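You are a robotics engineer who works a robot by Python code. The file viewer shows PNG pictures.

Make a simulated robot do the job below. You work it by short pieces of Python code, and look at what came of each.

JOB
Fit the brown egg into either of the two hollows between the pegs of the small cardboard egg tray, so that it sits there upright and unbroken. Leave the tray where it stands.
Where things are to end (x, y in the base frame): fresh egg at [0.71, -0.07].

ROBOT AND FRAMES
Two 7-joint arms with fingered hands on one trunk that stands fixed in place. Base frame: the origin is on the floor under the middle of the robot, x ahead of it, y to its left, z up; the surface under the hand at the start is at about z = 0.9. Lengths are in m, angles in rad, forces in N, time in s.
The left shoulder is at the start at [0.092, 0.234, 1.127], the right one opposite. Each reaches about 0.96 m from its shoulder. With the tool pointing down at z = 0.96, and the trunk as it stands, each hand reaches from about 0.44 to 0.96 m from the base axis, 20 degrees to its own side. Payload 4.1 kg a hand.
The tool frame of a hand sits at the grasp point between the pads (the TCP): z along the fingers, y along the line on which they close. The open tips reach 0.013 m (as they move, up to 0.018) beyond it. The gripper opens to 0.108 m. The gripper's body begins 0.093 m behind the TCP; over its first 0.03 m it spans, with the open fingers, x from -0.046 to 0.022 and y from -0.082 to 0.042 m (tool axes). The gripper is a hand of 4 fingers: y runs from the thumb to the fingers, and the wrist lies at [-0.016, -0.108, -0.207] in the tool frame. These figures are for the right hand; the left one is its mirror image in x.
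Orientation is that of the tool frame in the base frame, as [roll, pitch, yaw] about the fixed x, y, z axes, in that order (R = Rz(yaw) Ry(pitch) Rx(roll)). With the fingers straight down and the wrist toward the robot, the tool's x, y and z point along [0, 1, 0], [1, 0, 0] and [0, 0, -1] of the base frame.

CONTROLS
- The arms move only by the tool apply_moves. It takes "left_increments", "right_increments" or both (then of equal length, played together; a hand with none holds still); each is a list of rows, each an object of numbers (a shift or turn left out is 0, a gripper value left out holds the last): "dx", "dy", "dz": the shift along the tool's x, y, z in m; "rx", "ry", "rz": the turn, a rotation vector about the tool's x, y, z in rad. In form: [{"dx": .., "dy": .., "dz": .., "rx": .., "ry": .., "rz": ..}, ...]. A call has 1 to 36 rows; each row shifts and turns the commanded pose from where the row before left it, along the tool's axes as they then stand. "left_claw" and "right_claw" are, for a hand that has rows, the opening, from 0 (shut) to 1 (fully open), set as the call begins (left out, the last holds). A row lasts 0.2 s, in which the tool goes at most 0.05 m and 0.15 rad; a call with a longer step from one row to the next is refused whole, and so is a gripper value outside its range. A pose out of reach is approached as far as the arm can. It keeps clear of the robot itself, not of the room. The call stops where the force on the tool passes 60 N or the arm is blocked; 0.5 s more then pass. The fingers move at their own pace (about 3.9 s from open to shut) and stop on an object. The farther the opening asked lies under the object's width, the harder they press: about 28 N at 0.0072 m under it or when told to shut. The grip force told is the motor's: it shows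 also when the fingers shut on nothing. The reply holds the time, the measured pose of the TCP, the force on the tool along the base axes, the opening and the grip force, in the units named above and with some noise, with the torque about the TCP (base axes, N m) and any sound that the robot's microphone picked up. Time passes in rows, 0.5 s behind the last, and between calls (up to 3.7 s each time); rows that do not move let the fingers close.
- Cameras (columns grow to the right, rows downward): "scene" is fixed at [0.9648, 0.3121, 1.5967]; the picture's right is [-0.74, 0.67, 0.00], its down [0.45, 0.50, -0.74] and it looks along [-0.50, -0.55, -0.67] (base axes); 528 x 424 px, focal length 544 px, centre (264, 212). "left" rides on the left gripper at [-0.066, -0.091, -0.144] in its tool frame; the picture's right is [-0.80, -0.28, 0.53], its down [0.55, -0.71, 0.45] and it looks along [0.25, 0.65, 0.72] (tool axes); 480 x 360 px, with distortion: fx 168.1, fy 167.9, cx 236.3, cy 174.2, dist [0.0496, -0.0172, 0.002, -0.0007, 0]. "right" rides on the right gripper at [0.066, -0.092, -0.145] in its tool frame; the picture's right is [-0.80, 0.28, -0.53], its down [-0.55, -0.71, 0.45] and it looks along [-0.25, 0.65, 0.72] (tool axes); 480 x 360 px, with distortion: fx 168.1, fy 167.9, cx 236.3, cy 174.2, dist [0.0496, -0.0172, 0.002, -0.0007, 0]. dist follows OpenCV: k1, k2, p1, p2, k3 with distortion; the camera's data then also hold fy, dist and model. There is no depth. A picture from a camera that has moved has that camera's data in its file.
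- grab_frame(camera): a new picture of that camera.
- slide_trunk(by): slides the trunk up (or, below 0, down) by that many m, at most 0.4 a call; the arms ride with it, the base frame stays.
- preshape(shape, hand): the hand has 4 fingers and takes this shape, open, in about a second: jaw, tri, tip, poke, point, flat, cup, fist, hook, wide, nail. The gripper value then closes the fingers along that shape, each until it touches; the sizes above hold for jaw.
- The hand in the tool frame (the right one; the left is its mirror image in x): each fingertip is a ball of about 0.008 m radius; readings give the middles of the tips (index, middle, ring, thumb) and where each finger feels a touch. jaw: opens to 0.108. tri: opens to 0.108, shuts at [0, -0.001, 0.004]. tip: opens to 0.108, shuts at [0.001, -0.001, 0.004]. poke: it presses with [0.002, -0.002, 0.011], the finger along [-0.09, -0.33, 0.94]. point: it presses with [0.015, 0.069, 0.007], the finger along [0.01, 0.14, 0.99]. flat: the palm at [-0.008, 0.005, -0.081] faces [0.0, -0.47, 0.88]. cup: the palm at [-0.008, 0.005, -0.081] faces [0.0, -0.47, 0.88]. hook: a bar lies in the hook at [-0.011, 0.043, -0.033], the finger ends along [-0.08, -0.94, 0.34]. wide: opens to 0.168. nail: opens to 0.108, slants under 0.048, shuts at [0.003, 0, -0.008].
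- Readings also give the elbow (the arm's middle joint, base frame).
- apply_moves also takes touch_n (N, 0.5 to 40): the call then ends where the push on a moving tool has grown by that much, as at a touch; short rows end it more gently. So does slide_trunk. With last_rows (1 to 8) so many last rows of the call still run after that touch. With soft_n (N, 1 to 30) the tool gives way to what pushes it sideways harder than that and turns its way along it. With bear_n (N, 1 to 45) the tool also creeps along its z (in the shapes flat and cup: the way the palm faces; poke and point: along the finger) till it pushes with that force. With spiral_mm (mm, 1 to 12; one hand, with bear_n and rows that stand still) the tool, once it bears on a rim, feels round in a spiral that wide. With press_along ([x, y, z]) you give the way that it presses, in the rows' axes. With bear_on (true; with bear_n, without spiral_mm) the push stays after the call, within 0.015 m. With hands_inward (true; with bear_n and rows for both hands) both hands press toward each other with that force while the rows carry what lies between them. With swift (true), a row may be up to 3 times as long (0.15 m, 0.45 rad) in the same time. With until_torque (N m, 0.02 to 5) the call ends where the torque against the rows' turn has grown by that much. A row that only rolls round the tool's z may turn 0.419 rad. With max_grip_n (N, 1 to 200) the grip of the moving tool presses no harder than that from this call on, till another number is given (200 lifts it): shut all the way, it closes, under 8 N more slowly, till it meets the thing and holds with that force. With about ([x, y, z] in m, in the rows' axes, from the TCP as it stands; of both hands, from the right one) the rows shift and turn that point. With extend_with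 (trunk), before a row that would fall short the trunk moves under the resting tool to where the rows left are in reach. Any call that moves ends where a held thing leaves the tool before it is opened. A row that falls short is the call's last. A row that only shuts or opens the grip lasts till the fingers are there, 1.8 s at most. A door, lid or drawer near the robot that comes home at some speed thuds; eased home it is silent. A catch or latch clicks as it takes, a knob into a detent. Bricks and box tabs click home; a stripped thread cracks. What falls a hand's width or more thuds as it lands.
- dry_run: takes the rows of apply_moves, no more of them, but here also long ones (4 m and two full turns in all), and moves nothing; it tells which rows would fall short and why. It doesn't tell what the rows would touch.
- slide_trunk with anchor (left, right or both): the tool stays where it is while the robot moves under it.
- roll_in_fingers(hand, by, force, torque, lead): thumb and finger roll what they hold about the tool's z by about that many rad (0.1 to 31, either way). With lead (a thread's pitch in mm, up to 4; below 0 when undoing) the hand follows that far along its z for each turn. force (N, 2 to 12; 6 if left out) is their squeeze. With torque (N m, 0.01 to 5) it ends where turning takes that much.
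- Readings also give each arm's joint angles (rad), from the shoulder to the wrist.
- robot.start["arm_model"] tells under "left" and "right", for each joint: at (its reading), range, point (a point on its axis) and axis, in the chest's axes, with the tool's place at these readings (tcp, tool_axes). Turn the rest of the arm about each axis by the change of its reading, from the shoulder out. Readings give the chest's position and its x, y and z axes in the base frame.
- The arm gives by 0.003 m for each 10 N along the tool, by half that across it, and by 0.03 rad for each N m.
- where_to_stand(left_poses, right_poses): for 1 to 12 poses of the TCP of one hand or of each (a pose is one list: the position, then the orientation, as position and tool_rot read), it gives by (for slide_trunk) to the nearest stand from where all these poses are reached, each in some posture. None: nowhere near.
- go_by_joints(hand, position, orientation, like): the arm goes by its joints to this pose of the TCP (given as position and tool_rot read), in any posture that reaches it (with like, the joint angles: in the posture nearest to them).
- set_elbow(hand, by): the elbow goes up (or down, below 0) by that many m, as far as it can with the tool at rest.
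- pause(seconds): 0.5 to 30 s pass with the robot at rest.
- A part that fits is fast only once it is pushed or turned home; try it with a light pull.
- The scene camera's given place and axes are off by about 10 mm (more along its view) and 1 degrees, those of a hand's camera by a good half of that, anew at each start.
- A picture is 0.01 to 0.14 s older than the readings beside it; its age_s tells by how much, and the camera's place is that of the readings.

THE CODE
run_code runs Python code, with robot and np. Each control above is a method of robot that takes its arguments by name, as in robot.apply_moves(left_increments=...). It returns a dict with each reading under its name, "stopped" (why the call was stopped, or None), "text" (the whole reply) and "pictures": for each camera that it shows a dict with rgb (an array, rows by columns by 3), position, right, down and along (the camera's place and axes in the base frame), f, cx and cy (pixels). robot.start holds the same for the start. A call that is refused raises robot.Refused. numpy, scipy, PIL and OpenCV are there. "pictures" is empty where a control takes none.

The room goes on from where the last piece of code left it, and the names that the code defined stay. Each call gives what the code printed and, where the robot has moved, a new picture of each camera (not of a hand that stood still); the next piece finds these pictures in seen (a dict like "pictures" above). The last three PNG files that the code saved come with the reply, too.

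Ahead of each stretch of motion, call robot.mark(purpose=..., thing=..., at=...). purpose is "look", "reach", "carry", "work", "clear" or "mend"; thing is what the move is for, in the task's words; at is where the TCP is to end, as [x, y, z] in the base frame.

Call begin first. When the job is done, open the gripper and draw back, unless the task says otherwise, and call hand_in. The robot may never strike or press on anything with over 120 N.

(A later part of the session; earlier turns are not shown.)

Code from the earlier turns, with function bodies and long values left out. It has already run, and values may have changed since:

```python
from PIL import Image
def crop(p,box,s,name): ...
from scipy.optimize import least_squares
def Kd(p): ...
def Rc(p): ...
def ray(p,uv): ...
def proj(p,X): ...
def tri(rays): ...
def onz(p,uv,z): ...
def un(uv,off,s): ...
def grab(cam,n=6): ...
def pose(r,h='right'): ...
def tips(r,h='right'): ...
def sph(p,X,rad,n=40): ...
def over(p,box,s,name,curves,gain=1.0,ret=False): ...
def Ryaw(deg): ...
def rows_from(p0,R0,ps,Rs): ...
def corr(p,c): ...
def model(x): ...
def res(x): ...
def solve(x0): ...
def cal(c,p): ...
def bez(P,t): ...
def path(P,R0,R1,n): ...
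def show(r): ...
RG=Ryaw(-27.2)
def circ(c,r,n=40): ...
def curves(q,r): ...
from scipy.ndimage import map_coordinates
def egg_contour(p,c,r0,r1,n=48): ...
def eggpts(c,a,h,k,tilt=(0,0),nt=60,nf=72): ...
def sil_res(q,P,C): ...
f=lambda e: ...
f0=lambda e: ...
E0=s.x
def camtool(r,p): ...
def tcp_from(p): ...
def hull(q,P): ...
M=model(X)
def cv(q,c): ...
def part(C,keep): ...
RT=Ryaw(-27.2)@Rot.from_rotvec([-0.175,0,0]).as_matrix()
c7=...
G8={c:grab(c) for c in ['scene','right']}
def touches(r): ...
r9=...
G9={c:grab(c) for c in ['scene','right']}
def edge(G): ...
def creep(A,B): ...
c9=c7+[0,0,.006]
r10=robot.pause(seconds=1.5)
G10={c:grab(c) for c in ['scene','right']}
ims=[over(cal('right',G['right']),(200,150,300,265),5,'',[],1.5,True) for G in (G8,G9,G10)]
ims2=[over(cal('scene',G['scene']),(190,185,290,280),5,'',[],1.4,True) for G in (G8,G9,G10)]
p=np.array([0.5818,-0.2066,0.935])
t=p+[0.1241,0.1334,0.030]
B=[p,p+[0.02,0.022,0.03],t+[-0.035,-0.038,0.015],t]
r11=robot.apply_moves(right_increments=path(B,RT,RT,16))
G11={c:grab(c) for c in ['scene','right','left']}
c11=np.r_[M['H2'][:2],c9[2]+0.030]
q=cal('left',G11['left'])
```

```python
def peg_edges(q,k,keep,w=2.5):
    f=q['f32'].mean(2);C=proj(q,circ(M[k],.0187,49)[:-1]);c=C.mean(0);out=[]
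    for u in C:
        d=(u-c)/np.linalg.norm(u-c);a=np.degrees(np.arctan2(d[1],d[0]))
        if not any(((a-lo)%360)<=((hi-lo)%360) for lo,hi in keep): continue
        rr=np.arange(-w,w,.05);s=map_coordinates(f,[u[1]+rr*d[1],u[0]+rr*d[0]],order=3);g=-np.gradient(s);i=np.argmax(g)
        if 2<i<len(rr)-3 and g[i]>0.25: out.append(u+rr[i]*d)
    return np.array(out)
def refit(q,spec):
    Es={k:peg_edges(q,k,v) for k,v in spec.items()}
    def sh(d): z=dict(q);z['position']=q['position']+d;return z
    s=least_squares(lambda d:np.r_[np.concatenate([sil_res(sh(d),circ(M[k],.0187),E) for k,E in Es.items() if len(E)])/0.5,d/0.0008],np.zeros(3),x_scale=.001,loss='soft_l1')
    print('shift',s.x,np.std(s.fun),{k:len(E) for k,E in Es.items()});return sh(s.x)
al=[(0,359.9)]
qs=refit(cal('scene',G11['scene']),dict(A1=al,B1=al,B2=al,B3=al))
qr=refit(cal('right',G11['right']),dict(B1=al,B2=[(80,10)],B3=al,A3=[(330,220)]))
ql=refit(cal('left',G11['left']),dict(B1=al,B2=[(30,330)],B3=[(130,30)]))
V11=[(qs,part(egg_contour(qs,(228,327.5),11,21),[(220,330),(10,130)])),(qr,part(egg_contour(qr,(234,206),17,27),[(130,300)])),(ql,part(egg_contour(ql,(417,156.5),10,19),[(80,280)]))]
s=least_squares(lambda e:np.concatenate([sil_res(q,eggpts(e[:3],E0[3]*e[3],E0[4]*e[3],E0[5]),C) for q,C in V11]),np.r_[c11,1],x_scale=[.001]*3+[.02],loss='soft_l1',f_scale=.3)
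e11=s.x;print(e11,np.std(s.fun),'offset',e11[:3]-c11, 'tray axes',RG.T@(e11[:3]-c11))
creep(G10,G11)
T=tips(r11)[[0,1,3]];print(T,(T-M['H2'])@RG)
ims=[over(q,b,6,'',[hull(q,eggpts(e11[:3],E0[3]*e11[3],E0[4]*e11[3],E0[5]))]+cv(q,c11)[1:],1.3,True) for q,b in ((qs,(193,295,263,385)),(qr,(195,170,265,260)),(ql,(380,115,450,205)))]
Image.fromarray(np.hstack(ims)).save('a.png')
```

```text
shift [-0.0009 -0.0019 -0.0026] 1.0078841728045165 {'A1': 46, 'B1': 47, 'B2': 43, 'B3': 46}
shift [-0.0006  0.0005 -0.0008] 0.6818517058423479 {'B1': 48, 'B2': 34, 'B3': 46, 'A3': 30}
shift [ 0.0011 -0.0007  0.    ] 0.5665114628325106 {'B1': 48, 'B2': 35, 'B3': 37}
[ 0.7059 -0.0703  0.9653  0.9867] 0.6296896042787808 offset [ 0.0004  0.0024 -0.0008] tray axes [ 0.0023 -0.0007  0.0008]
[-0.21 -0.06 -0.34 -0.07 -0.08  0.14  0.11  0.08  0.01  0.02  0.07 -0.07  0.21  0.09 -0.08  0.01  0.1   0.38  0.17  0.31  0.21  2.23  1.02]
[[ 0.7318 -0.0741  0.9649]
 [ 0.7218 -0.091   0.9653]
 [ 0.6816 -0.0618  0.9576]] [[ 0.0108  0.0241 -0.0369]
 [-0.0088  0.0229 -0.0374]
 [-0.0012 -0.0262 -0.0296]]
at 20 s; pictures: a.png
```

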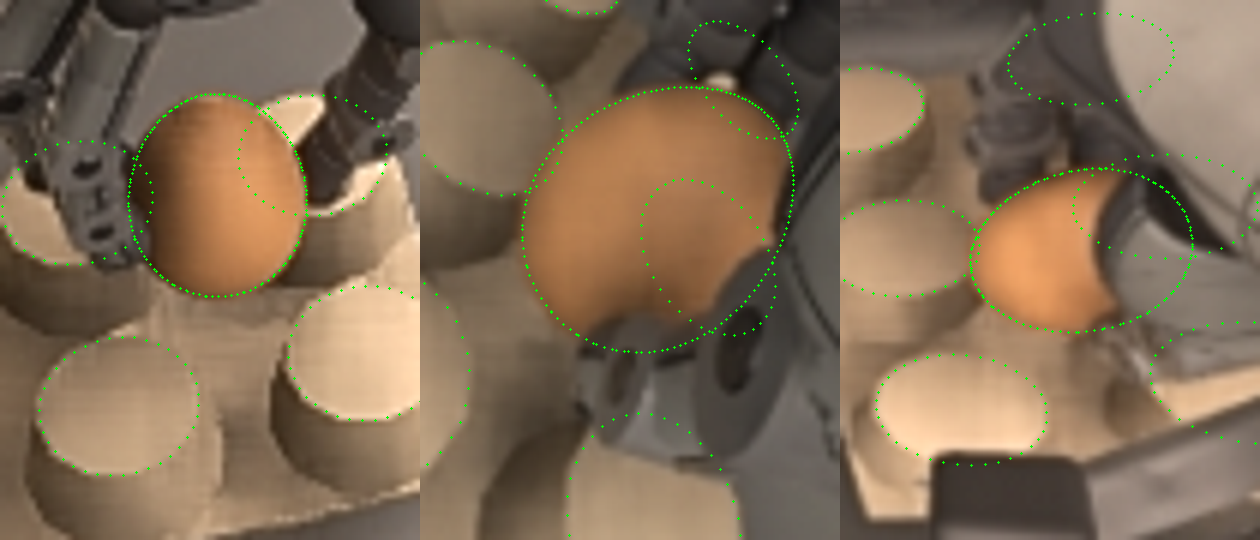

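```python
dxy=RG@np.array([-0.0017,0.0003,0])
dz=[.002,.006,.0105,.015,.019,.0222,.0246,.0263,.0275,.0284,.0291,.0297,.0302]
fr=[.4,.8]+[1]*11
robot.mark(purpose='carry',thing='brown egg',at=[0.7057,-0.0737,0.935])
r12=robot.apply_moves(right_increments=rows_from(np.zeros(3),RT,[dxy*a-[0,0,z] for a,z in zip(fr,dz)],[RT]*13),touch_n=1.5);show(r12)
G12={c:grab(c) for c in ['scene','right','left']}
print(tcp_from(G12['right'])[0]);touches(r12)
cF=np.r_[M['H2'][:2],E0[2]+0.0035]
def three(G,c):
    q=cal('scene',G['scene']);over(q,(175,295,285,400),9,'a.png',cv(q,c),1.2)
    q=cal('right',G['right']);over(q,(160,135,300,285),7,'b.png',cv(q,c),1.3)
    q=cal('left',G['left']);over(q,(365,105,475,210),9,'c.png',cv(q,c),1.1)
three(G12,cF)
```

```text
time: 22.8
right_position: [0.7077, -0.0736, 0.9378]
right_tool_rot: [2.967, 0.002, 1.098]
right_ft_force: [-0.4, 0.2, -0.2]
right_torque: [0.0, 0.02, 0.01]
right_opening: 0.0322
right_gripper_force: 4.0
right_shape: tri
right_fingertips: [[0.0102, 0.0231, 0.005], [-0.0099, 0.0226, 0.0042], [-0.0273, -0.005, -0.0692], [-0.0022, -0.0271, 0.0033]]
right_touch: [[0.0094, 0.0186, 0.0062], [-0.0076, 0.0179, 0.0054], -, [0.0005, -0.0213, 0.0031]]
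right_joint angles: [1.513, 0.661, -1.204, 1.564, -2.344, 1.695, -1.546]
right_elbow: [0.4608, -0.3402, 1.1495]
right joints allow a turn about the tool's z of: [5.061, -1.222]
trunk travel left (down, up): [-0.615, 0.325]
stopped in row 12 (right hand): the force on the tool changed by as much as was asked; the commanded pose now lies on the row's line, as far along as the tool got 
stopped stopped in row 12 (right hand): the force on the tool changed by as much as was asked; the commanded pose now lies on the row's line, as far along as the tool got
[ 0.7066 -0.0748  0.9381]
[ 0.7292 -0.0741  0.9349] tip [ 0.7334 -0.0753  0.9369] normal tilt -24.529542490517233
[ 0.7208 -0.0888  0.9356] tip [ 0.7237 -0.0929  0.9376] normal tilt -21.90481239219166
[ 0.6897 -0.0639  0.931 ] tip [ 0.6834 -0.0637  0.9298] normal tilt 10.79700067731535
at 23 s; pictures: scene, right, a.png, b.png, c.png
```

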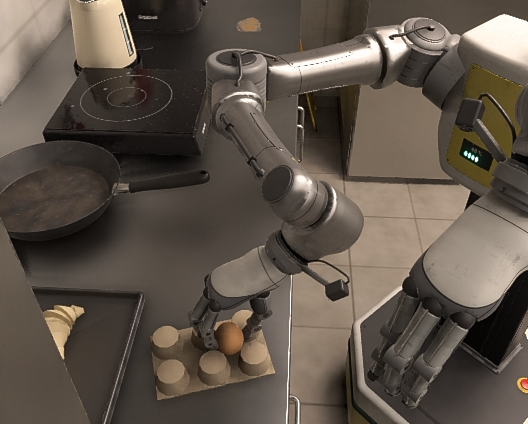

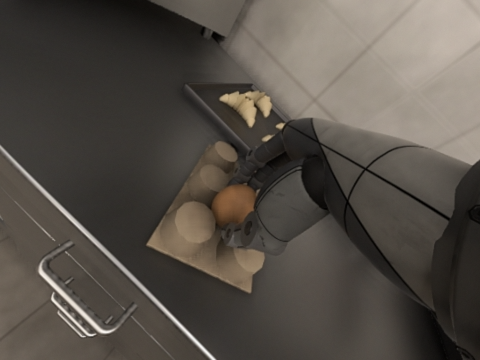

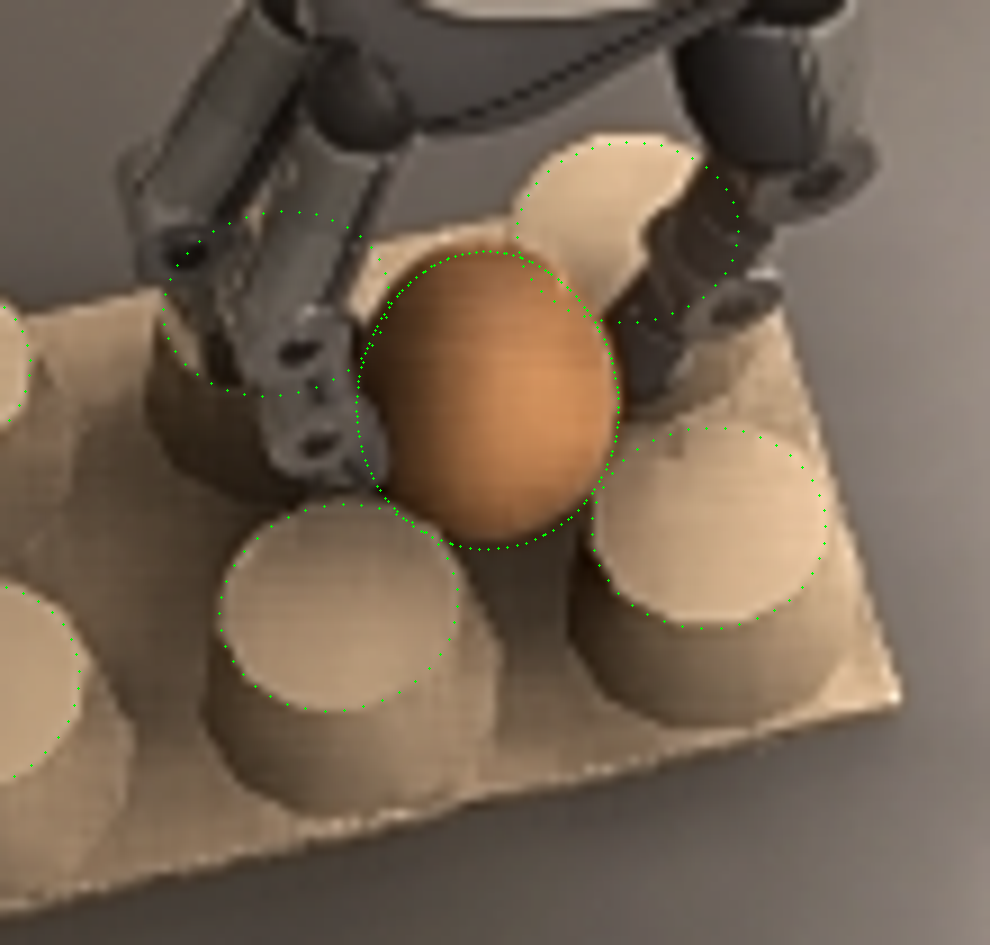

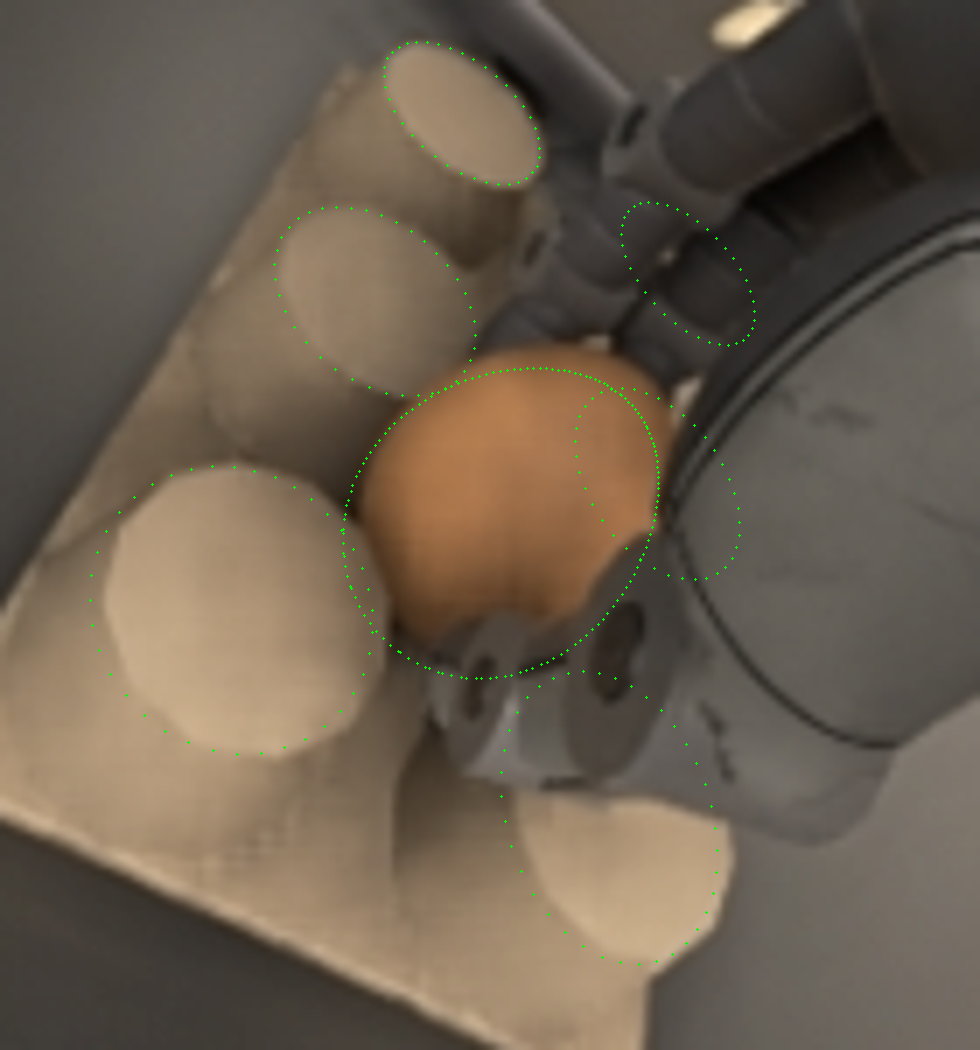

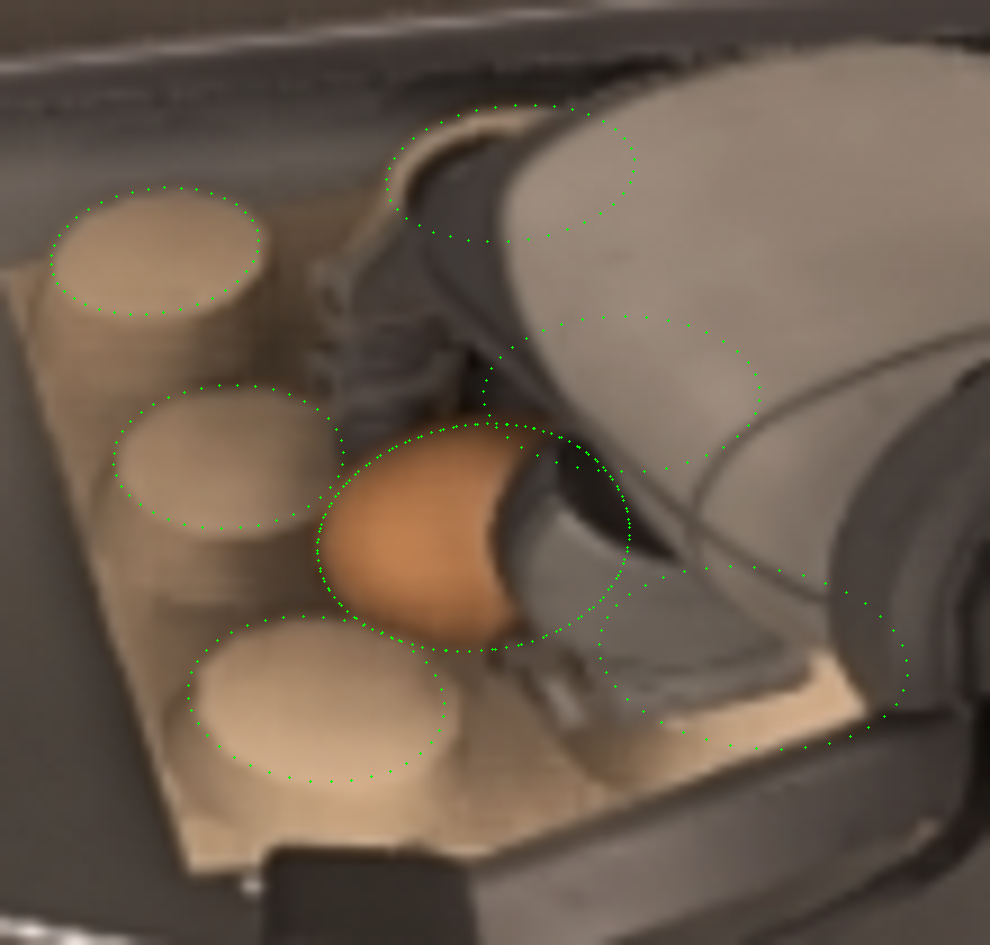

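```python
dxy=RG@np.array([0.0003,-0.0009,0])
dz=[.0006,.0013,.002,.0026,.0032,.0037,.0042]
fr=[.4,.8]+[1]*5
robot.mark(purpose='carry',thing='brown egg',at=[0.706,-0.0737,0.934])
r13=robot.apply_moves(right_increments=rows_from(np.zeros(3),RT,[dxy*a-[0,0,z] for a,z in zip(fr,dz)],[RT]*7),touch_n=2.0);show(r13)
G13={c:grab(c) for c in ['scene','right','left']}
print(tcp_from(G13['right'])[0]);touches(r13)
three(G13,cF)
```

```text
time: 23.8
right_position: [0.7053, -0.0731, 0.9385]
right_tool_rot: [2.967, 0.002, 1.098]
right_ft_force: [-0.1, -0.3, -0.6]
right_torque: [0.0, -0.03, 0.0]
right_opening: 0.0334
right_gripper_force: 5.1
right_shape: tri
right_fingertips: [[0.0098, 0.0231, 0.0041], [-0.0099, 0.0226, 0.0042], [-0.0271, -0.006, -0.0686], [-0.0022, -0.0271, 0.0033]]
right_touch: [[0.008, 0.0189, 0.0048], [-0.0094, 0.0174, 0.0069], -, [0.0, -0.0208, 0.0034]]
right_joint angles: [1.513, 0.66, -1.204, 1.567, -2.344, 1.696, -1.543]
right_elbow: [0.4608, -0.3402, 1.1495]
right joints allow a turn about the tool's z of: [5.061, -1.222]
trunk travel left (down, up): [-0.615, 0.325]
stopped in row 3 (right hand): the force on the tool changed by as much as was asked; the commanded pose now lies on the row's line, as far along as the tool got 
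stopped stopped in row 3 (right hand): the force on the tool changed by as much as was asked; the commanded pose now lies on the row's line, as far along as the tool got
[ 0.7051 -0.074   0.9381]
[ 0.7263 -0.0748  0.937 ] tip [ 0.7306 -0.0751  0.9385] normal tilt -17.828194282596964
[ 0.7173 -0.0898  0.9347] tip [ 0.7213 -0.0924  0.9383] normal tilt -37.296593061459774
[ 0.6876 -0.0641  0.9315] tip [ 0.681  -0.0632  0.9305] normal tilt 8.543557330830557
at 24 s; pictures: scene, a.png, b.png, c.png
```

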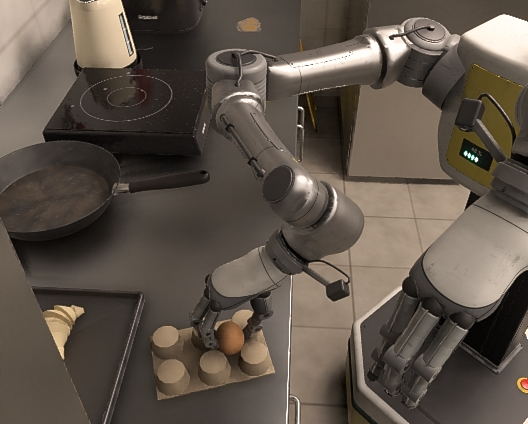

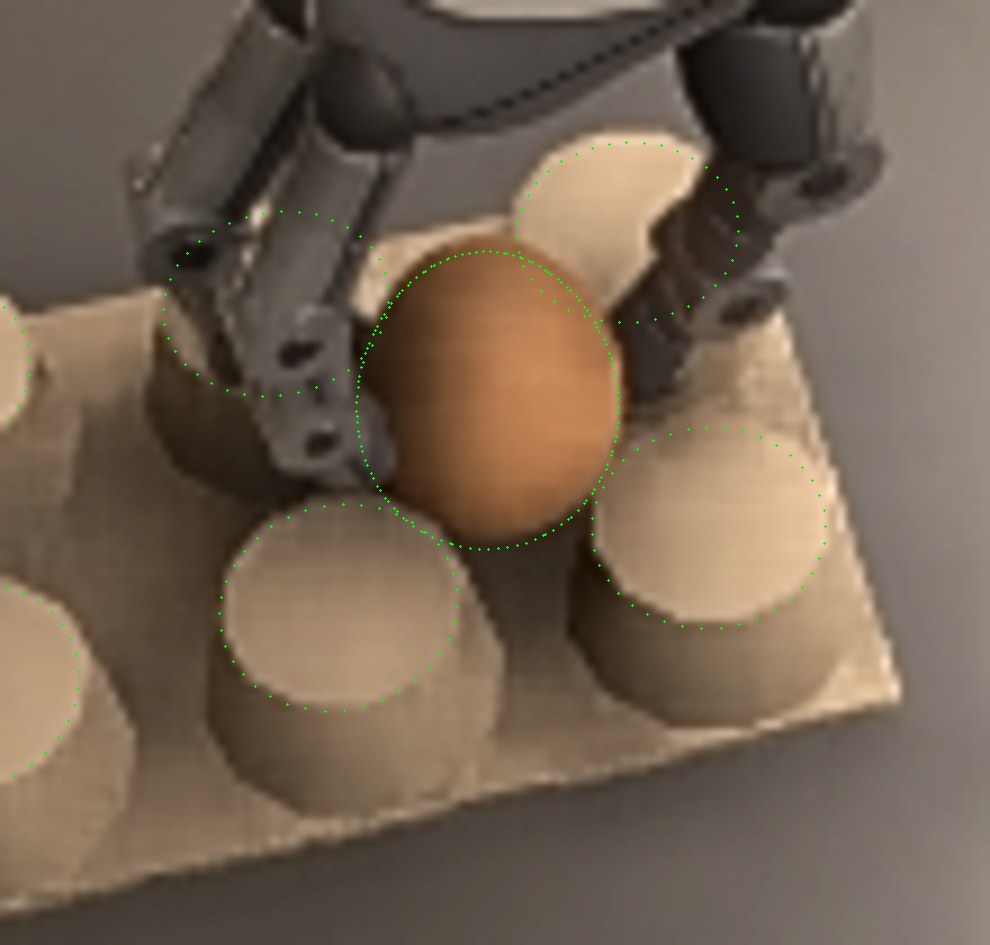

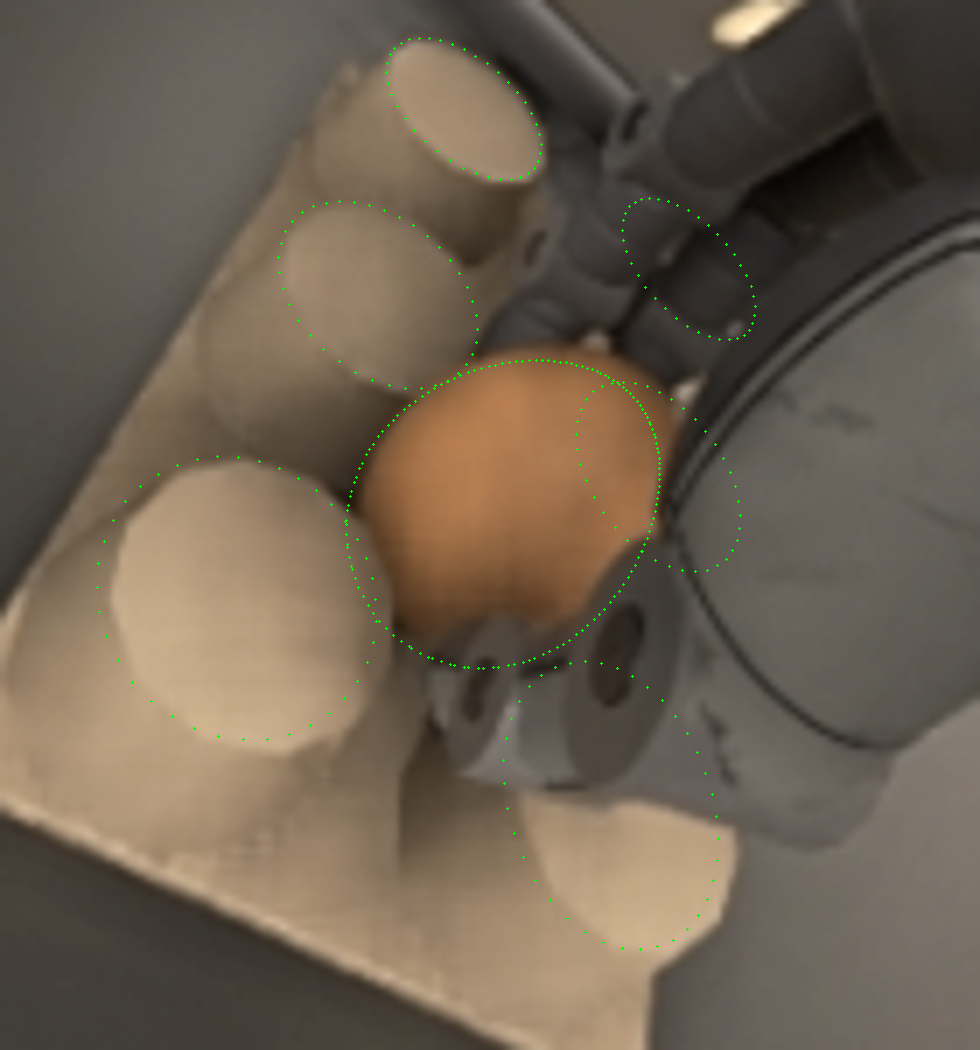

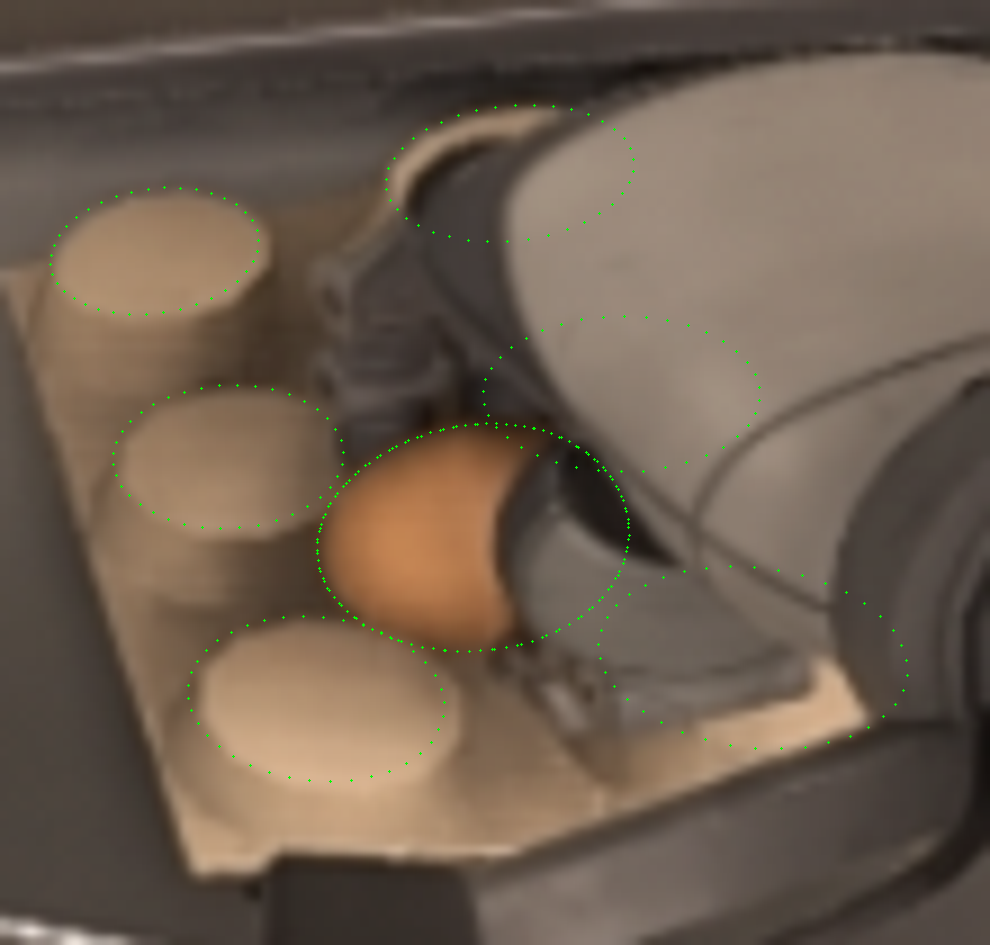

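```python
robot.mark(purpose='clear',thing='brown egg',at=[0.7053,-0.0737,0.939])
r14=robot.apply_moves(right_increments=rows_from(np.zeros(3),RT,[np.array([0,0,z]) for z in (0,0,.0004,.001)],[RT]*4),right_claw=0.42);show(r14)
G14={c:grab(c) for c in ['scene','right','left']}
three(G14,cF)
```

```text
time: 25.6
right_position: [0.7053, -0.073, 0.9386]
right_tool_rot: [2.967, 0.002, 1.098]
right_ft_force: [0.1, 0.1, 0.4]
right_torque: [0.0, -0.01, -0.05]
right_opening: 0.0443
right_gripper_force: 0.0
right_shape: tri
right_fingertips: [[0.01, 0.0282, 0.005], [-0.0099, 0.0292, 0.0033], [-0.0273, -0.0054, -0.0699], [-0.0032, -0.0322, 0.0029]]
right_touch: [-, -, -, [-0.0106, -0.0318, 0.0054]]
right_joint angles: [1.513, 0.66, -1.204, 1.566, -2.344, 1.696, -1.543]
right_elbow: [0.4608, -0.3402, 1.1495]
right joints allow a turn about the tool's z of: [5.061, -1.222]
trunk travel left (down, up): [-0.615, 0.325] 
stopped None
at 26 s; pictures: scene, right, a.png, b.png, c.png
```

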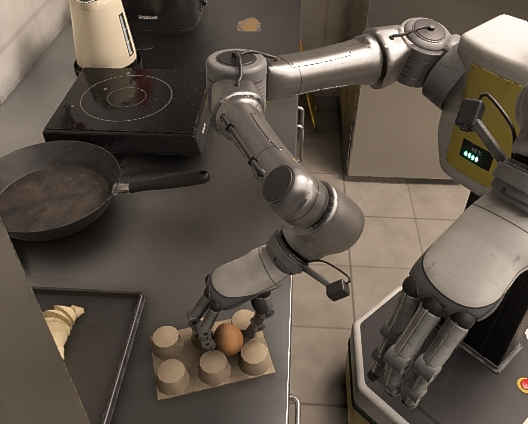

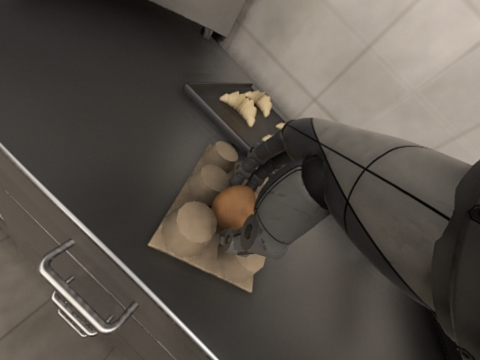

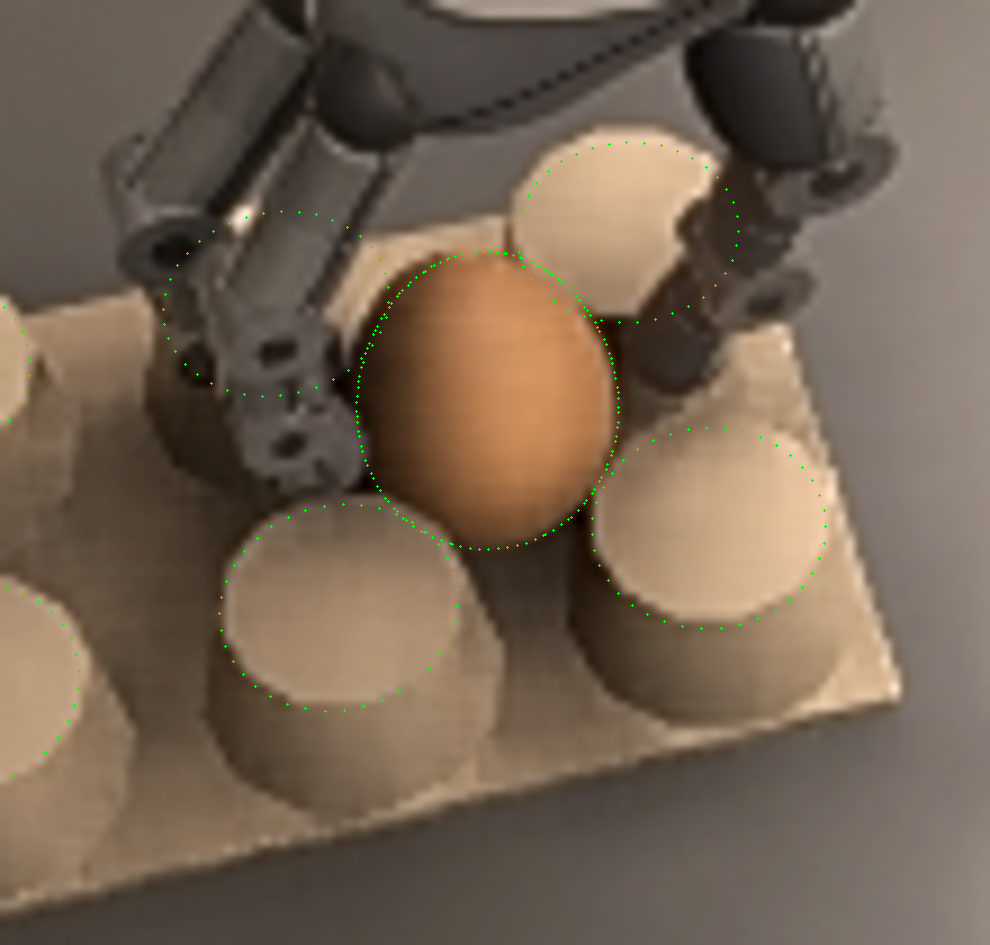

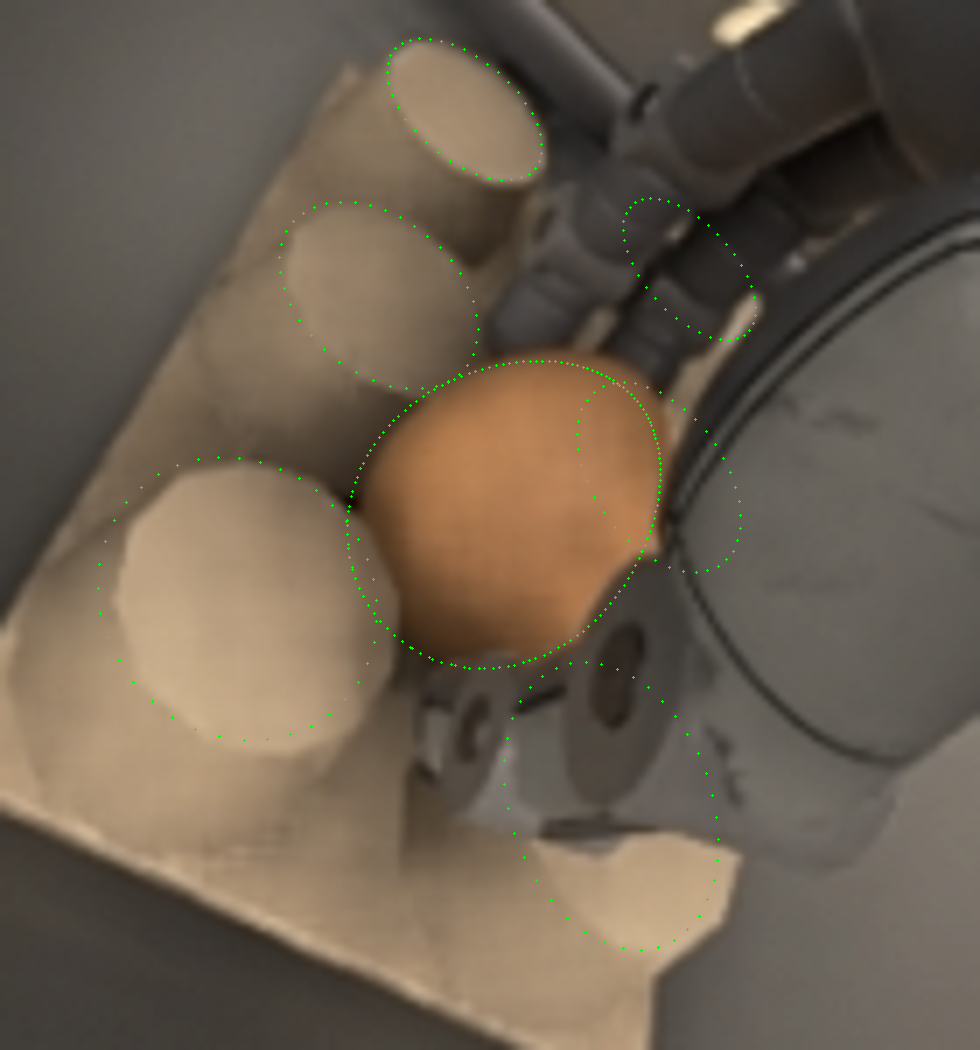

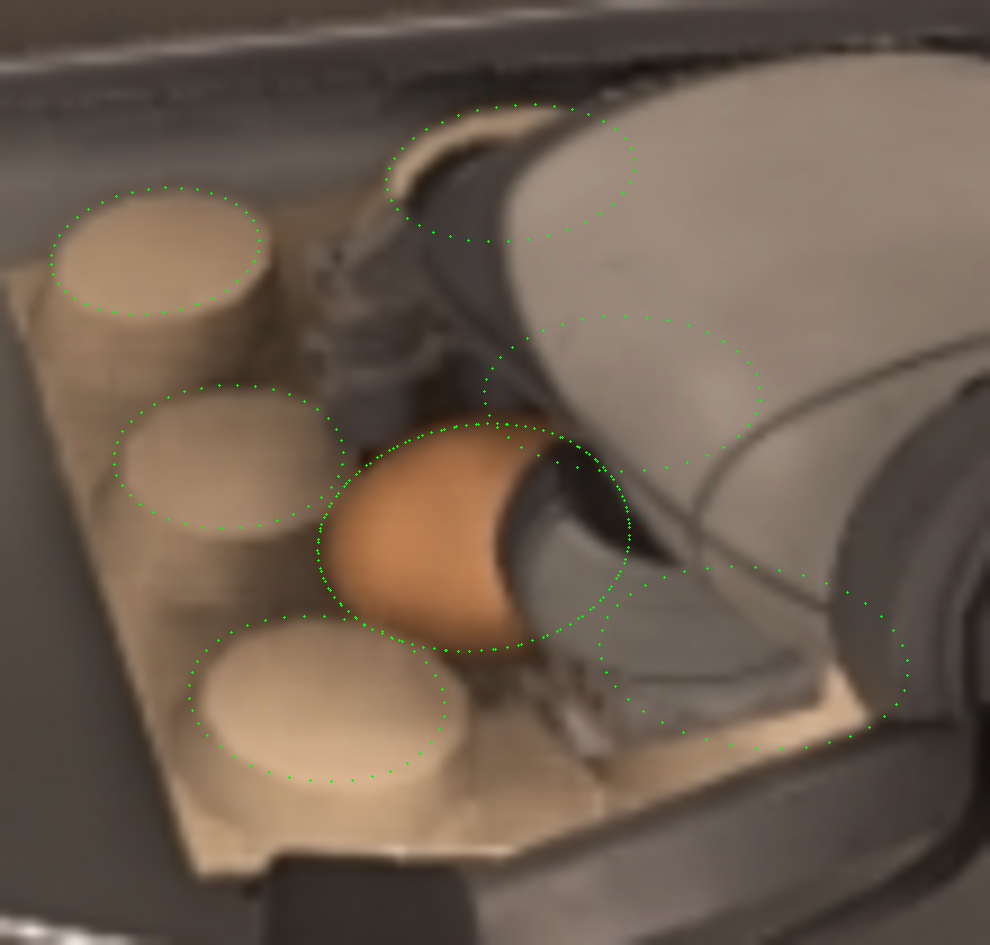

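```python
p=np.array([0.7053,-0.0735,0.9386]);t=np.array([0.665,-0.14,1.09])
robot.mark(purpose='clear',thing='brown egg',at=t.tolist())
r15=robot.apply_moves(right_increments=path([p,p+[0.002,0.004,0.06],p+[0,0,0.12],t],RT,RT,9),right_claw=1.0);show(r15)
G15={c:grab(c) for c in ['scene','right','left']}
qs,qr,ql=[cal(c,G15[c]) for c in ('scene','right','left')]
VV=[]
for q,n in ((qs,'a.png'),(qr,'b.png'),(ql,'c.png')):
    u=proj(q,cF)[0];H=proj(q,hull(q,eggpts(cF,*E0[3:6])));d=np.linalg.norm(H-u,axis=1)
    VV.append((q,egg_contour(q,u,d.min()-3,d.max()+3)))
    b=(int(u[0])-55,int(u[1])-55,int(u[0])+55,int(u[1])+55);crop(q,b,8,n)
s=least_squares(lambda e:np.concatenate([sil_res(q,eggpts(e[:3],*E0[3:6],tilt=e[3:]),C) for q,C in VV]),np.r_[cF,.001,.001],x_scale=[.001]*3+[.02]*2,loss='cauchy',f_scale=.4)
print('egg',s.x[:3],'tilt deg',np.degrees(s.x[3:]),np.median(abs(s.fun)))
```

```text
time: 27.7
right_position: [0.6654, -0.1401, 1.0908]
right_tool_rot: [2.967, 0.002, 1.098]
right_ft_force: [0.0, 0.3, 0.3]
right_torque: [0.0, -0.03, 0.0]
right_opening: 0.1053
right_gripper_force: 0.0
right_shape: tri
right_fingertips: [[0.009, 0.058, 0.0052], [-0.0097, 0.0617, 0.0051], [-0.0264, -0.0084, -0.0598], [-0.0068, -0.0605, 0.002]]
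right_joint angles: [1.707, 0.911, -1.134, 1.693, -2.1, 1.789, -1.662]
right_elbow: [0.4147, -0.4005, 1.2496]
right joints allow a turn about the tool's z of: [5.061, -1.047]
trunk travel left (down, up): [-0.615, 0.325] 
stopped None
egg [ 0.7055 -0.0751  0.9325] tilt deg [-2.3283  6.143 ] 0.38372705011408925
at 28 s; pictures: scene, right, a.png, b.png, c.png
```

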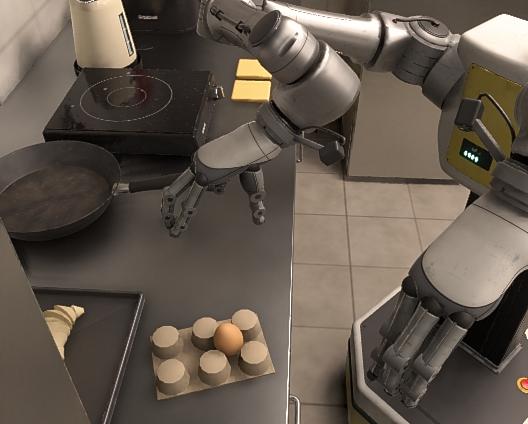

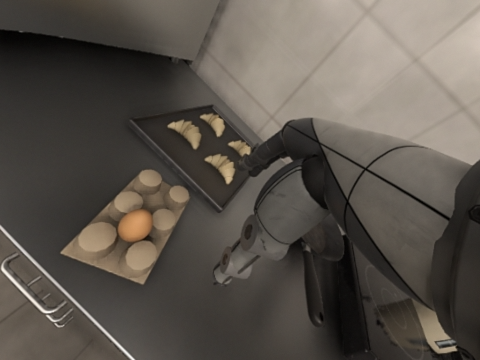

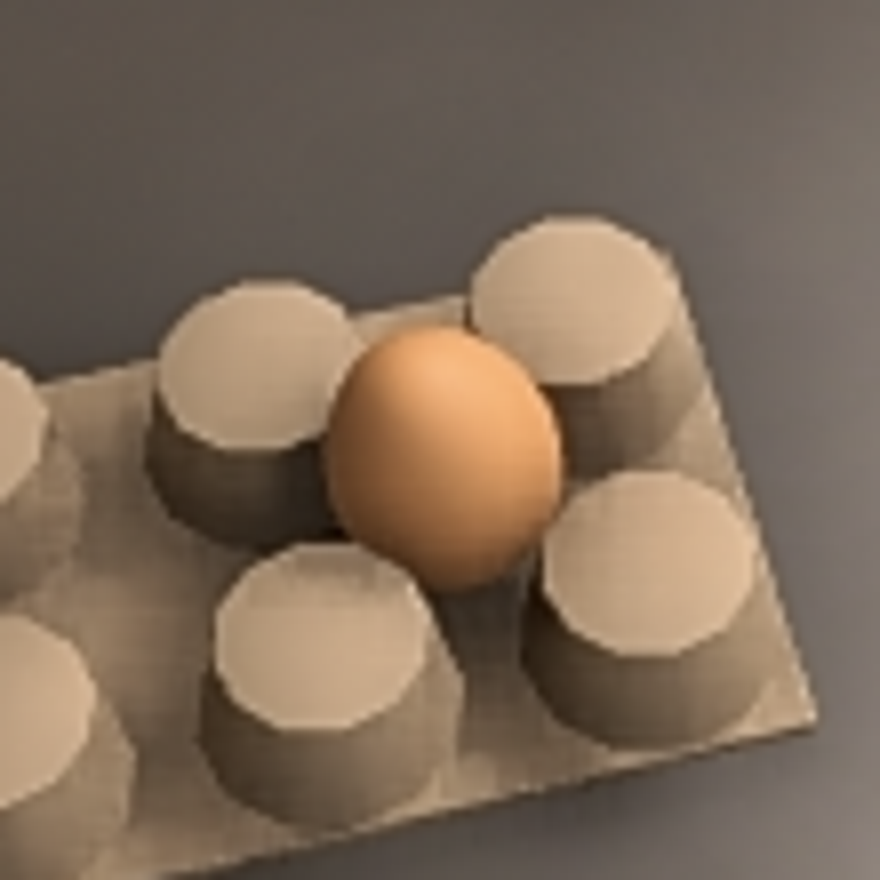

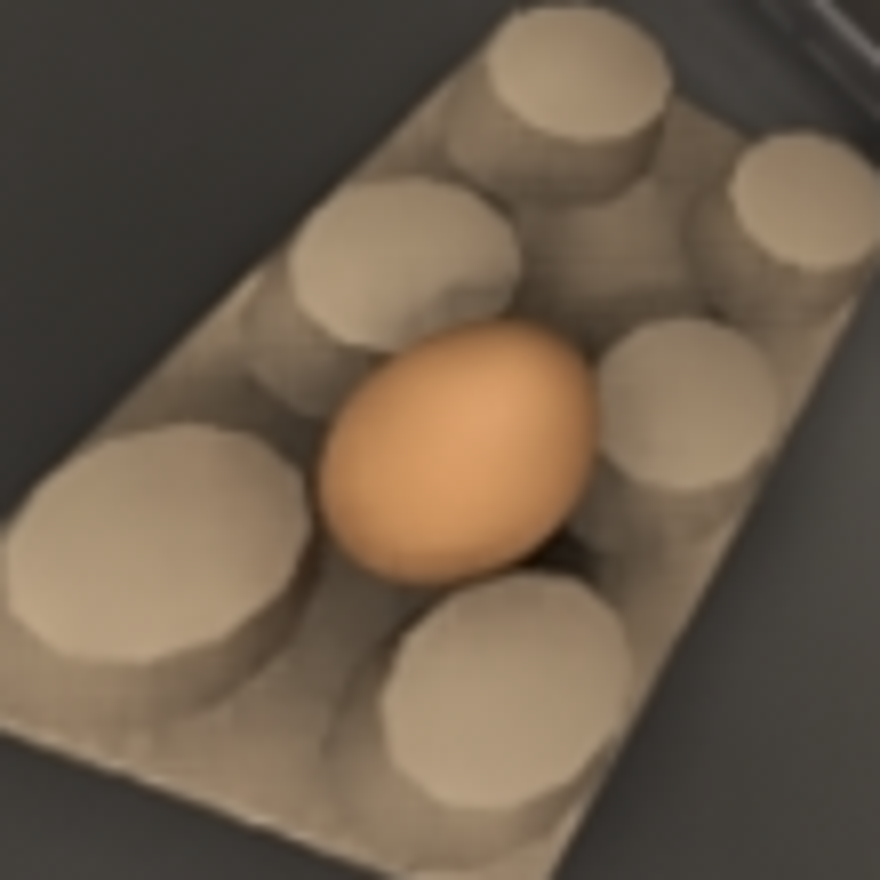

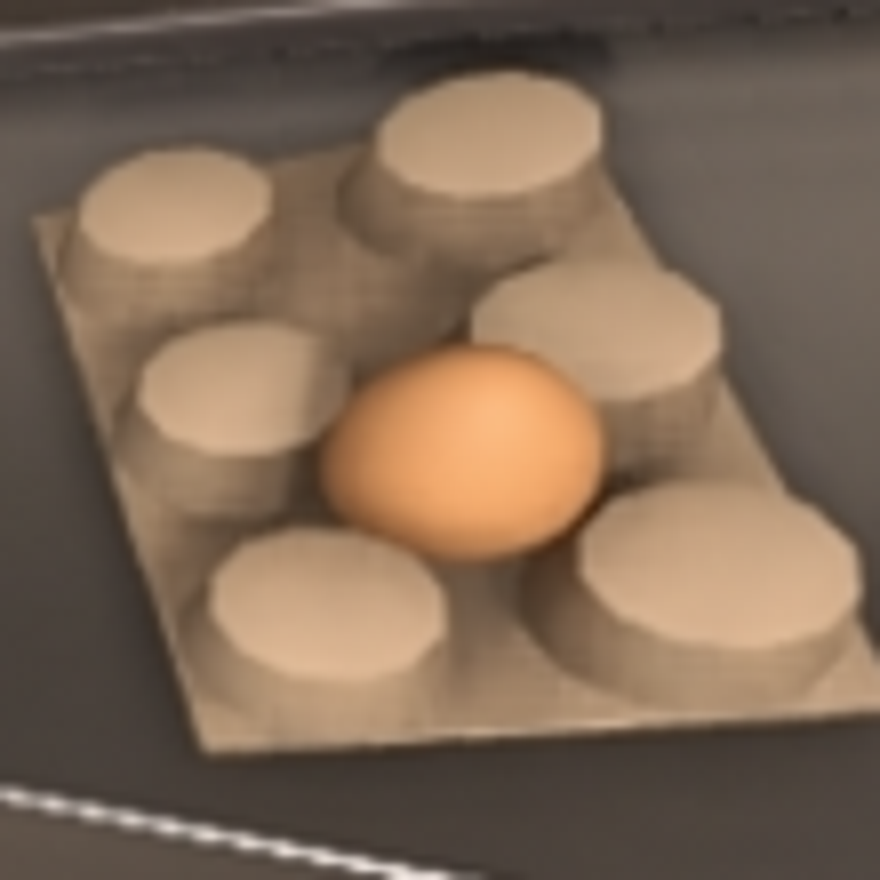

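```python
r16=robot.pause(seconds=1.0);print(r16['stopped'],[l for l in r16['text'].split('\n') if 'sound' in l or 'heard' in l])
G16={c:grab(c,10) for c in ['scene','right','left']}
def fit_tilt(G):
    W=[]
    for c,keep in (('scene',[(150,95)]),('right',[(90,50)]),('left',[(150,100)])):
        q=cal(c,G[c]);cc=np.array([.7055,-.0751,.9325]);u=proj(q,cc)[0];d=np.linalg.norm(proj(q,hull(q,eggpts(cc,*E0[3:6])))-u,axis=1)
        z=dict(q);f=q['f32'];m=(f[...,0]-f[...,2])/(f.sum(2)+20);z['f32']=np.dstack([m,0*m,0*m])
        W.append((q,part(egg_contour(z,u,d.min()-3,d.max()+3,72),keep)))
    s=least_squares(lambda e:np.concatenate([sil_res(q,eggpts(cc,e[2],e[3],e[4],tilt=e[:2]),C+e[5+3*i:7+3*i])+e[7+3*i] for i,(q,C) in enumerate(W)]+[[(e[2]-.0213)/.002,(e[3]-.0285)/.002,(e[4]-.14)/.15]]),np.r_[.001,.001,E0[3:6],np.zeros(9)],x_scale=[.02,.02,.001,.001,.02]+[.5]*9,loss='cauchy',f_scale=.3)
    print('tilt',np.degrees(s.x[:2]),s.x[2:],np.median(abs(s.fun)))
fit_tilt(G15);fit_tilt(G16)
cc=np.array([.7055,-.0751,.9325]);ims=[]
for c in G16:
    q=cal(c,G16[c]);u=proj(q,cc)[0].astype(int);ims.append(over(q,(u[0]-25,u[1]-25,u[0]+25,u[1]+25),9,'',[hull(q,eggpts(cc,*E0[3:6]))],1.1,True))
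Image.fromarray(np.hstack(ims)).save('a.png')
```

```text
None []
tilt [-1.731   6.5505] [ 0.0212  0.0333  0.5305  0.224   1.7877 -0.1649 -1.6231  3.3177 -0.1058 -0.0855  1.2503 -0.3855] 0.19907025158420083
tilt [-1.4324  6.6194] [ 0.0212  0.0326  0.5066  0.2134  1.6402 -0.2352 -1.5265  3.103  -0.1512 -0.1236  1.1327 -0.4521] 0.21766480581908826
at 29 s; pictures: scene, a.png
```

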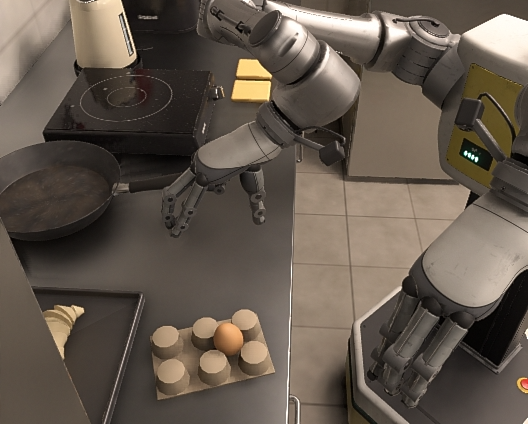

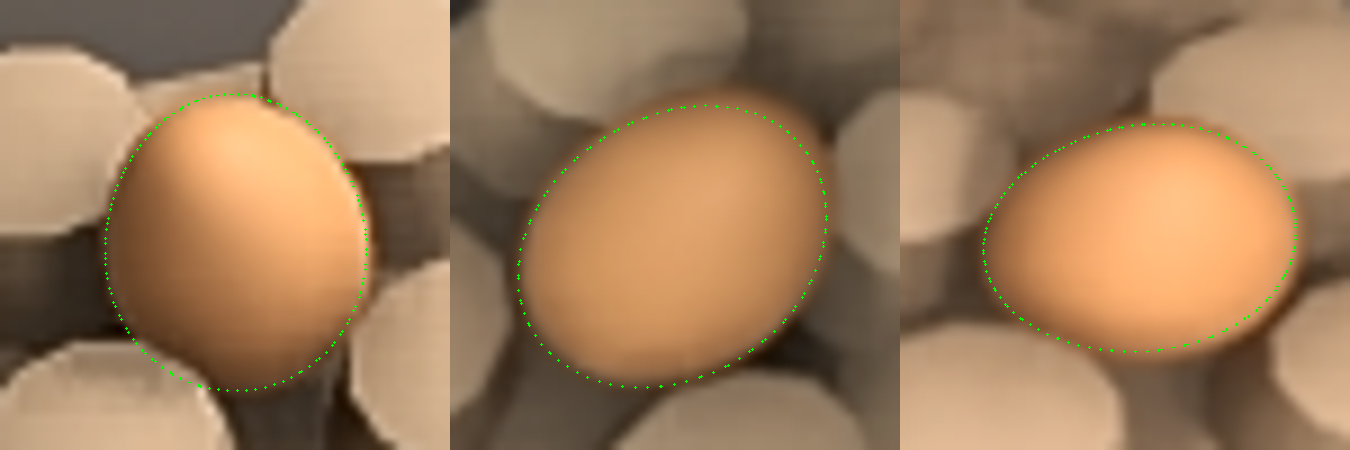

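Request:
hand_in()

```text
Handed in.
```

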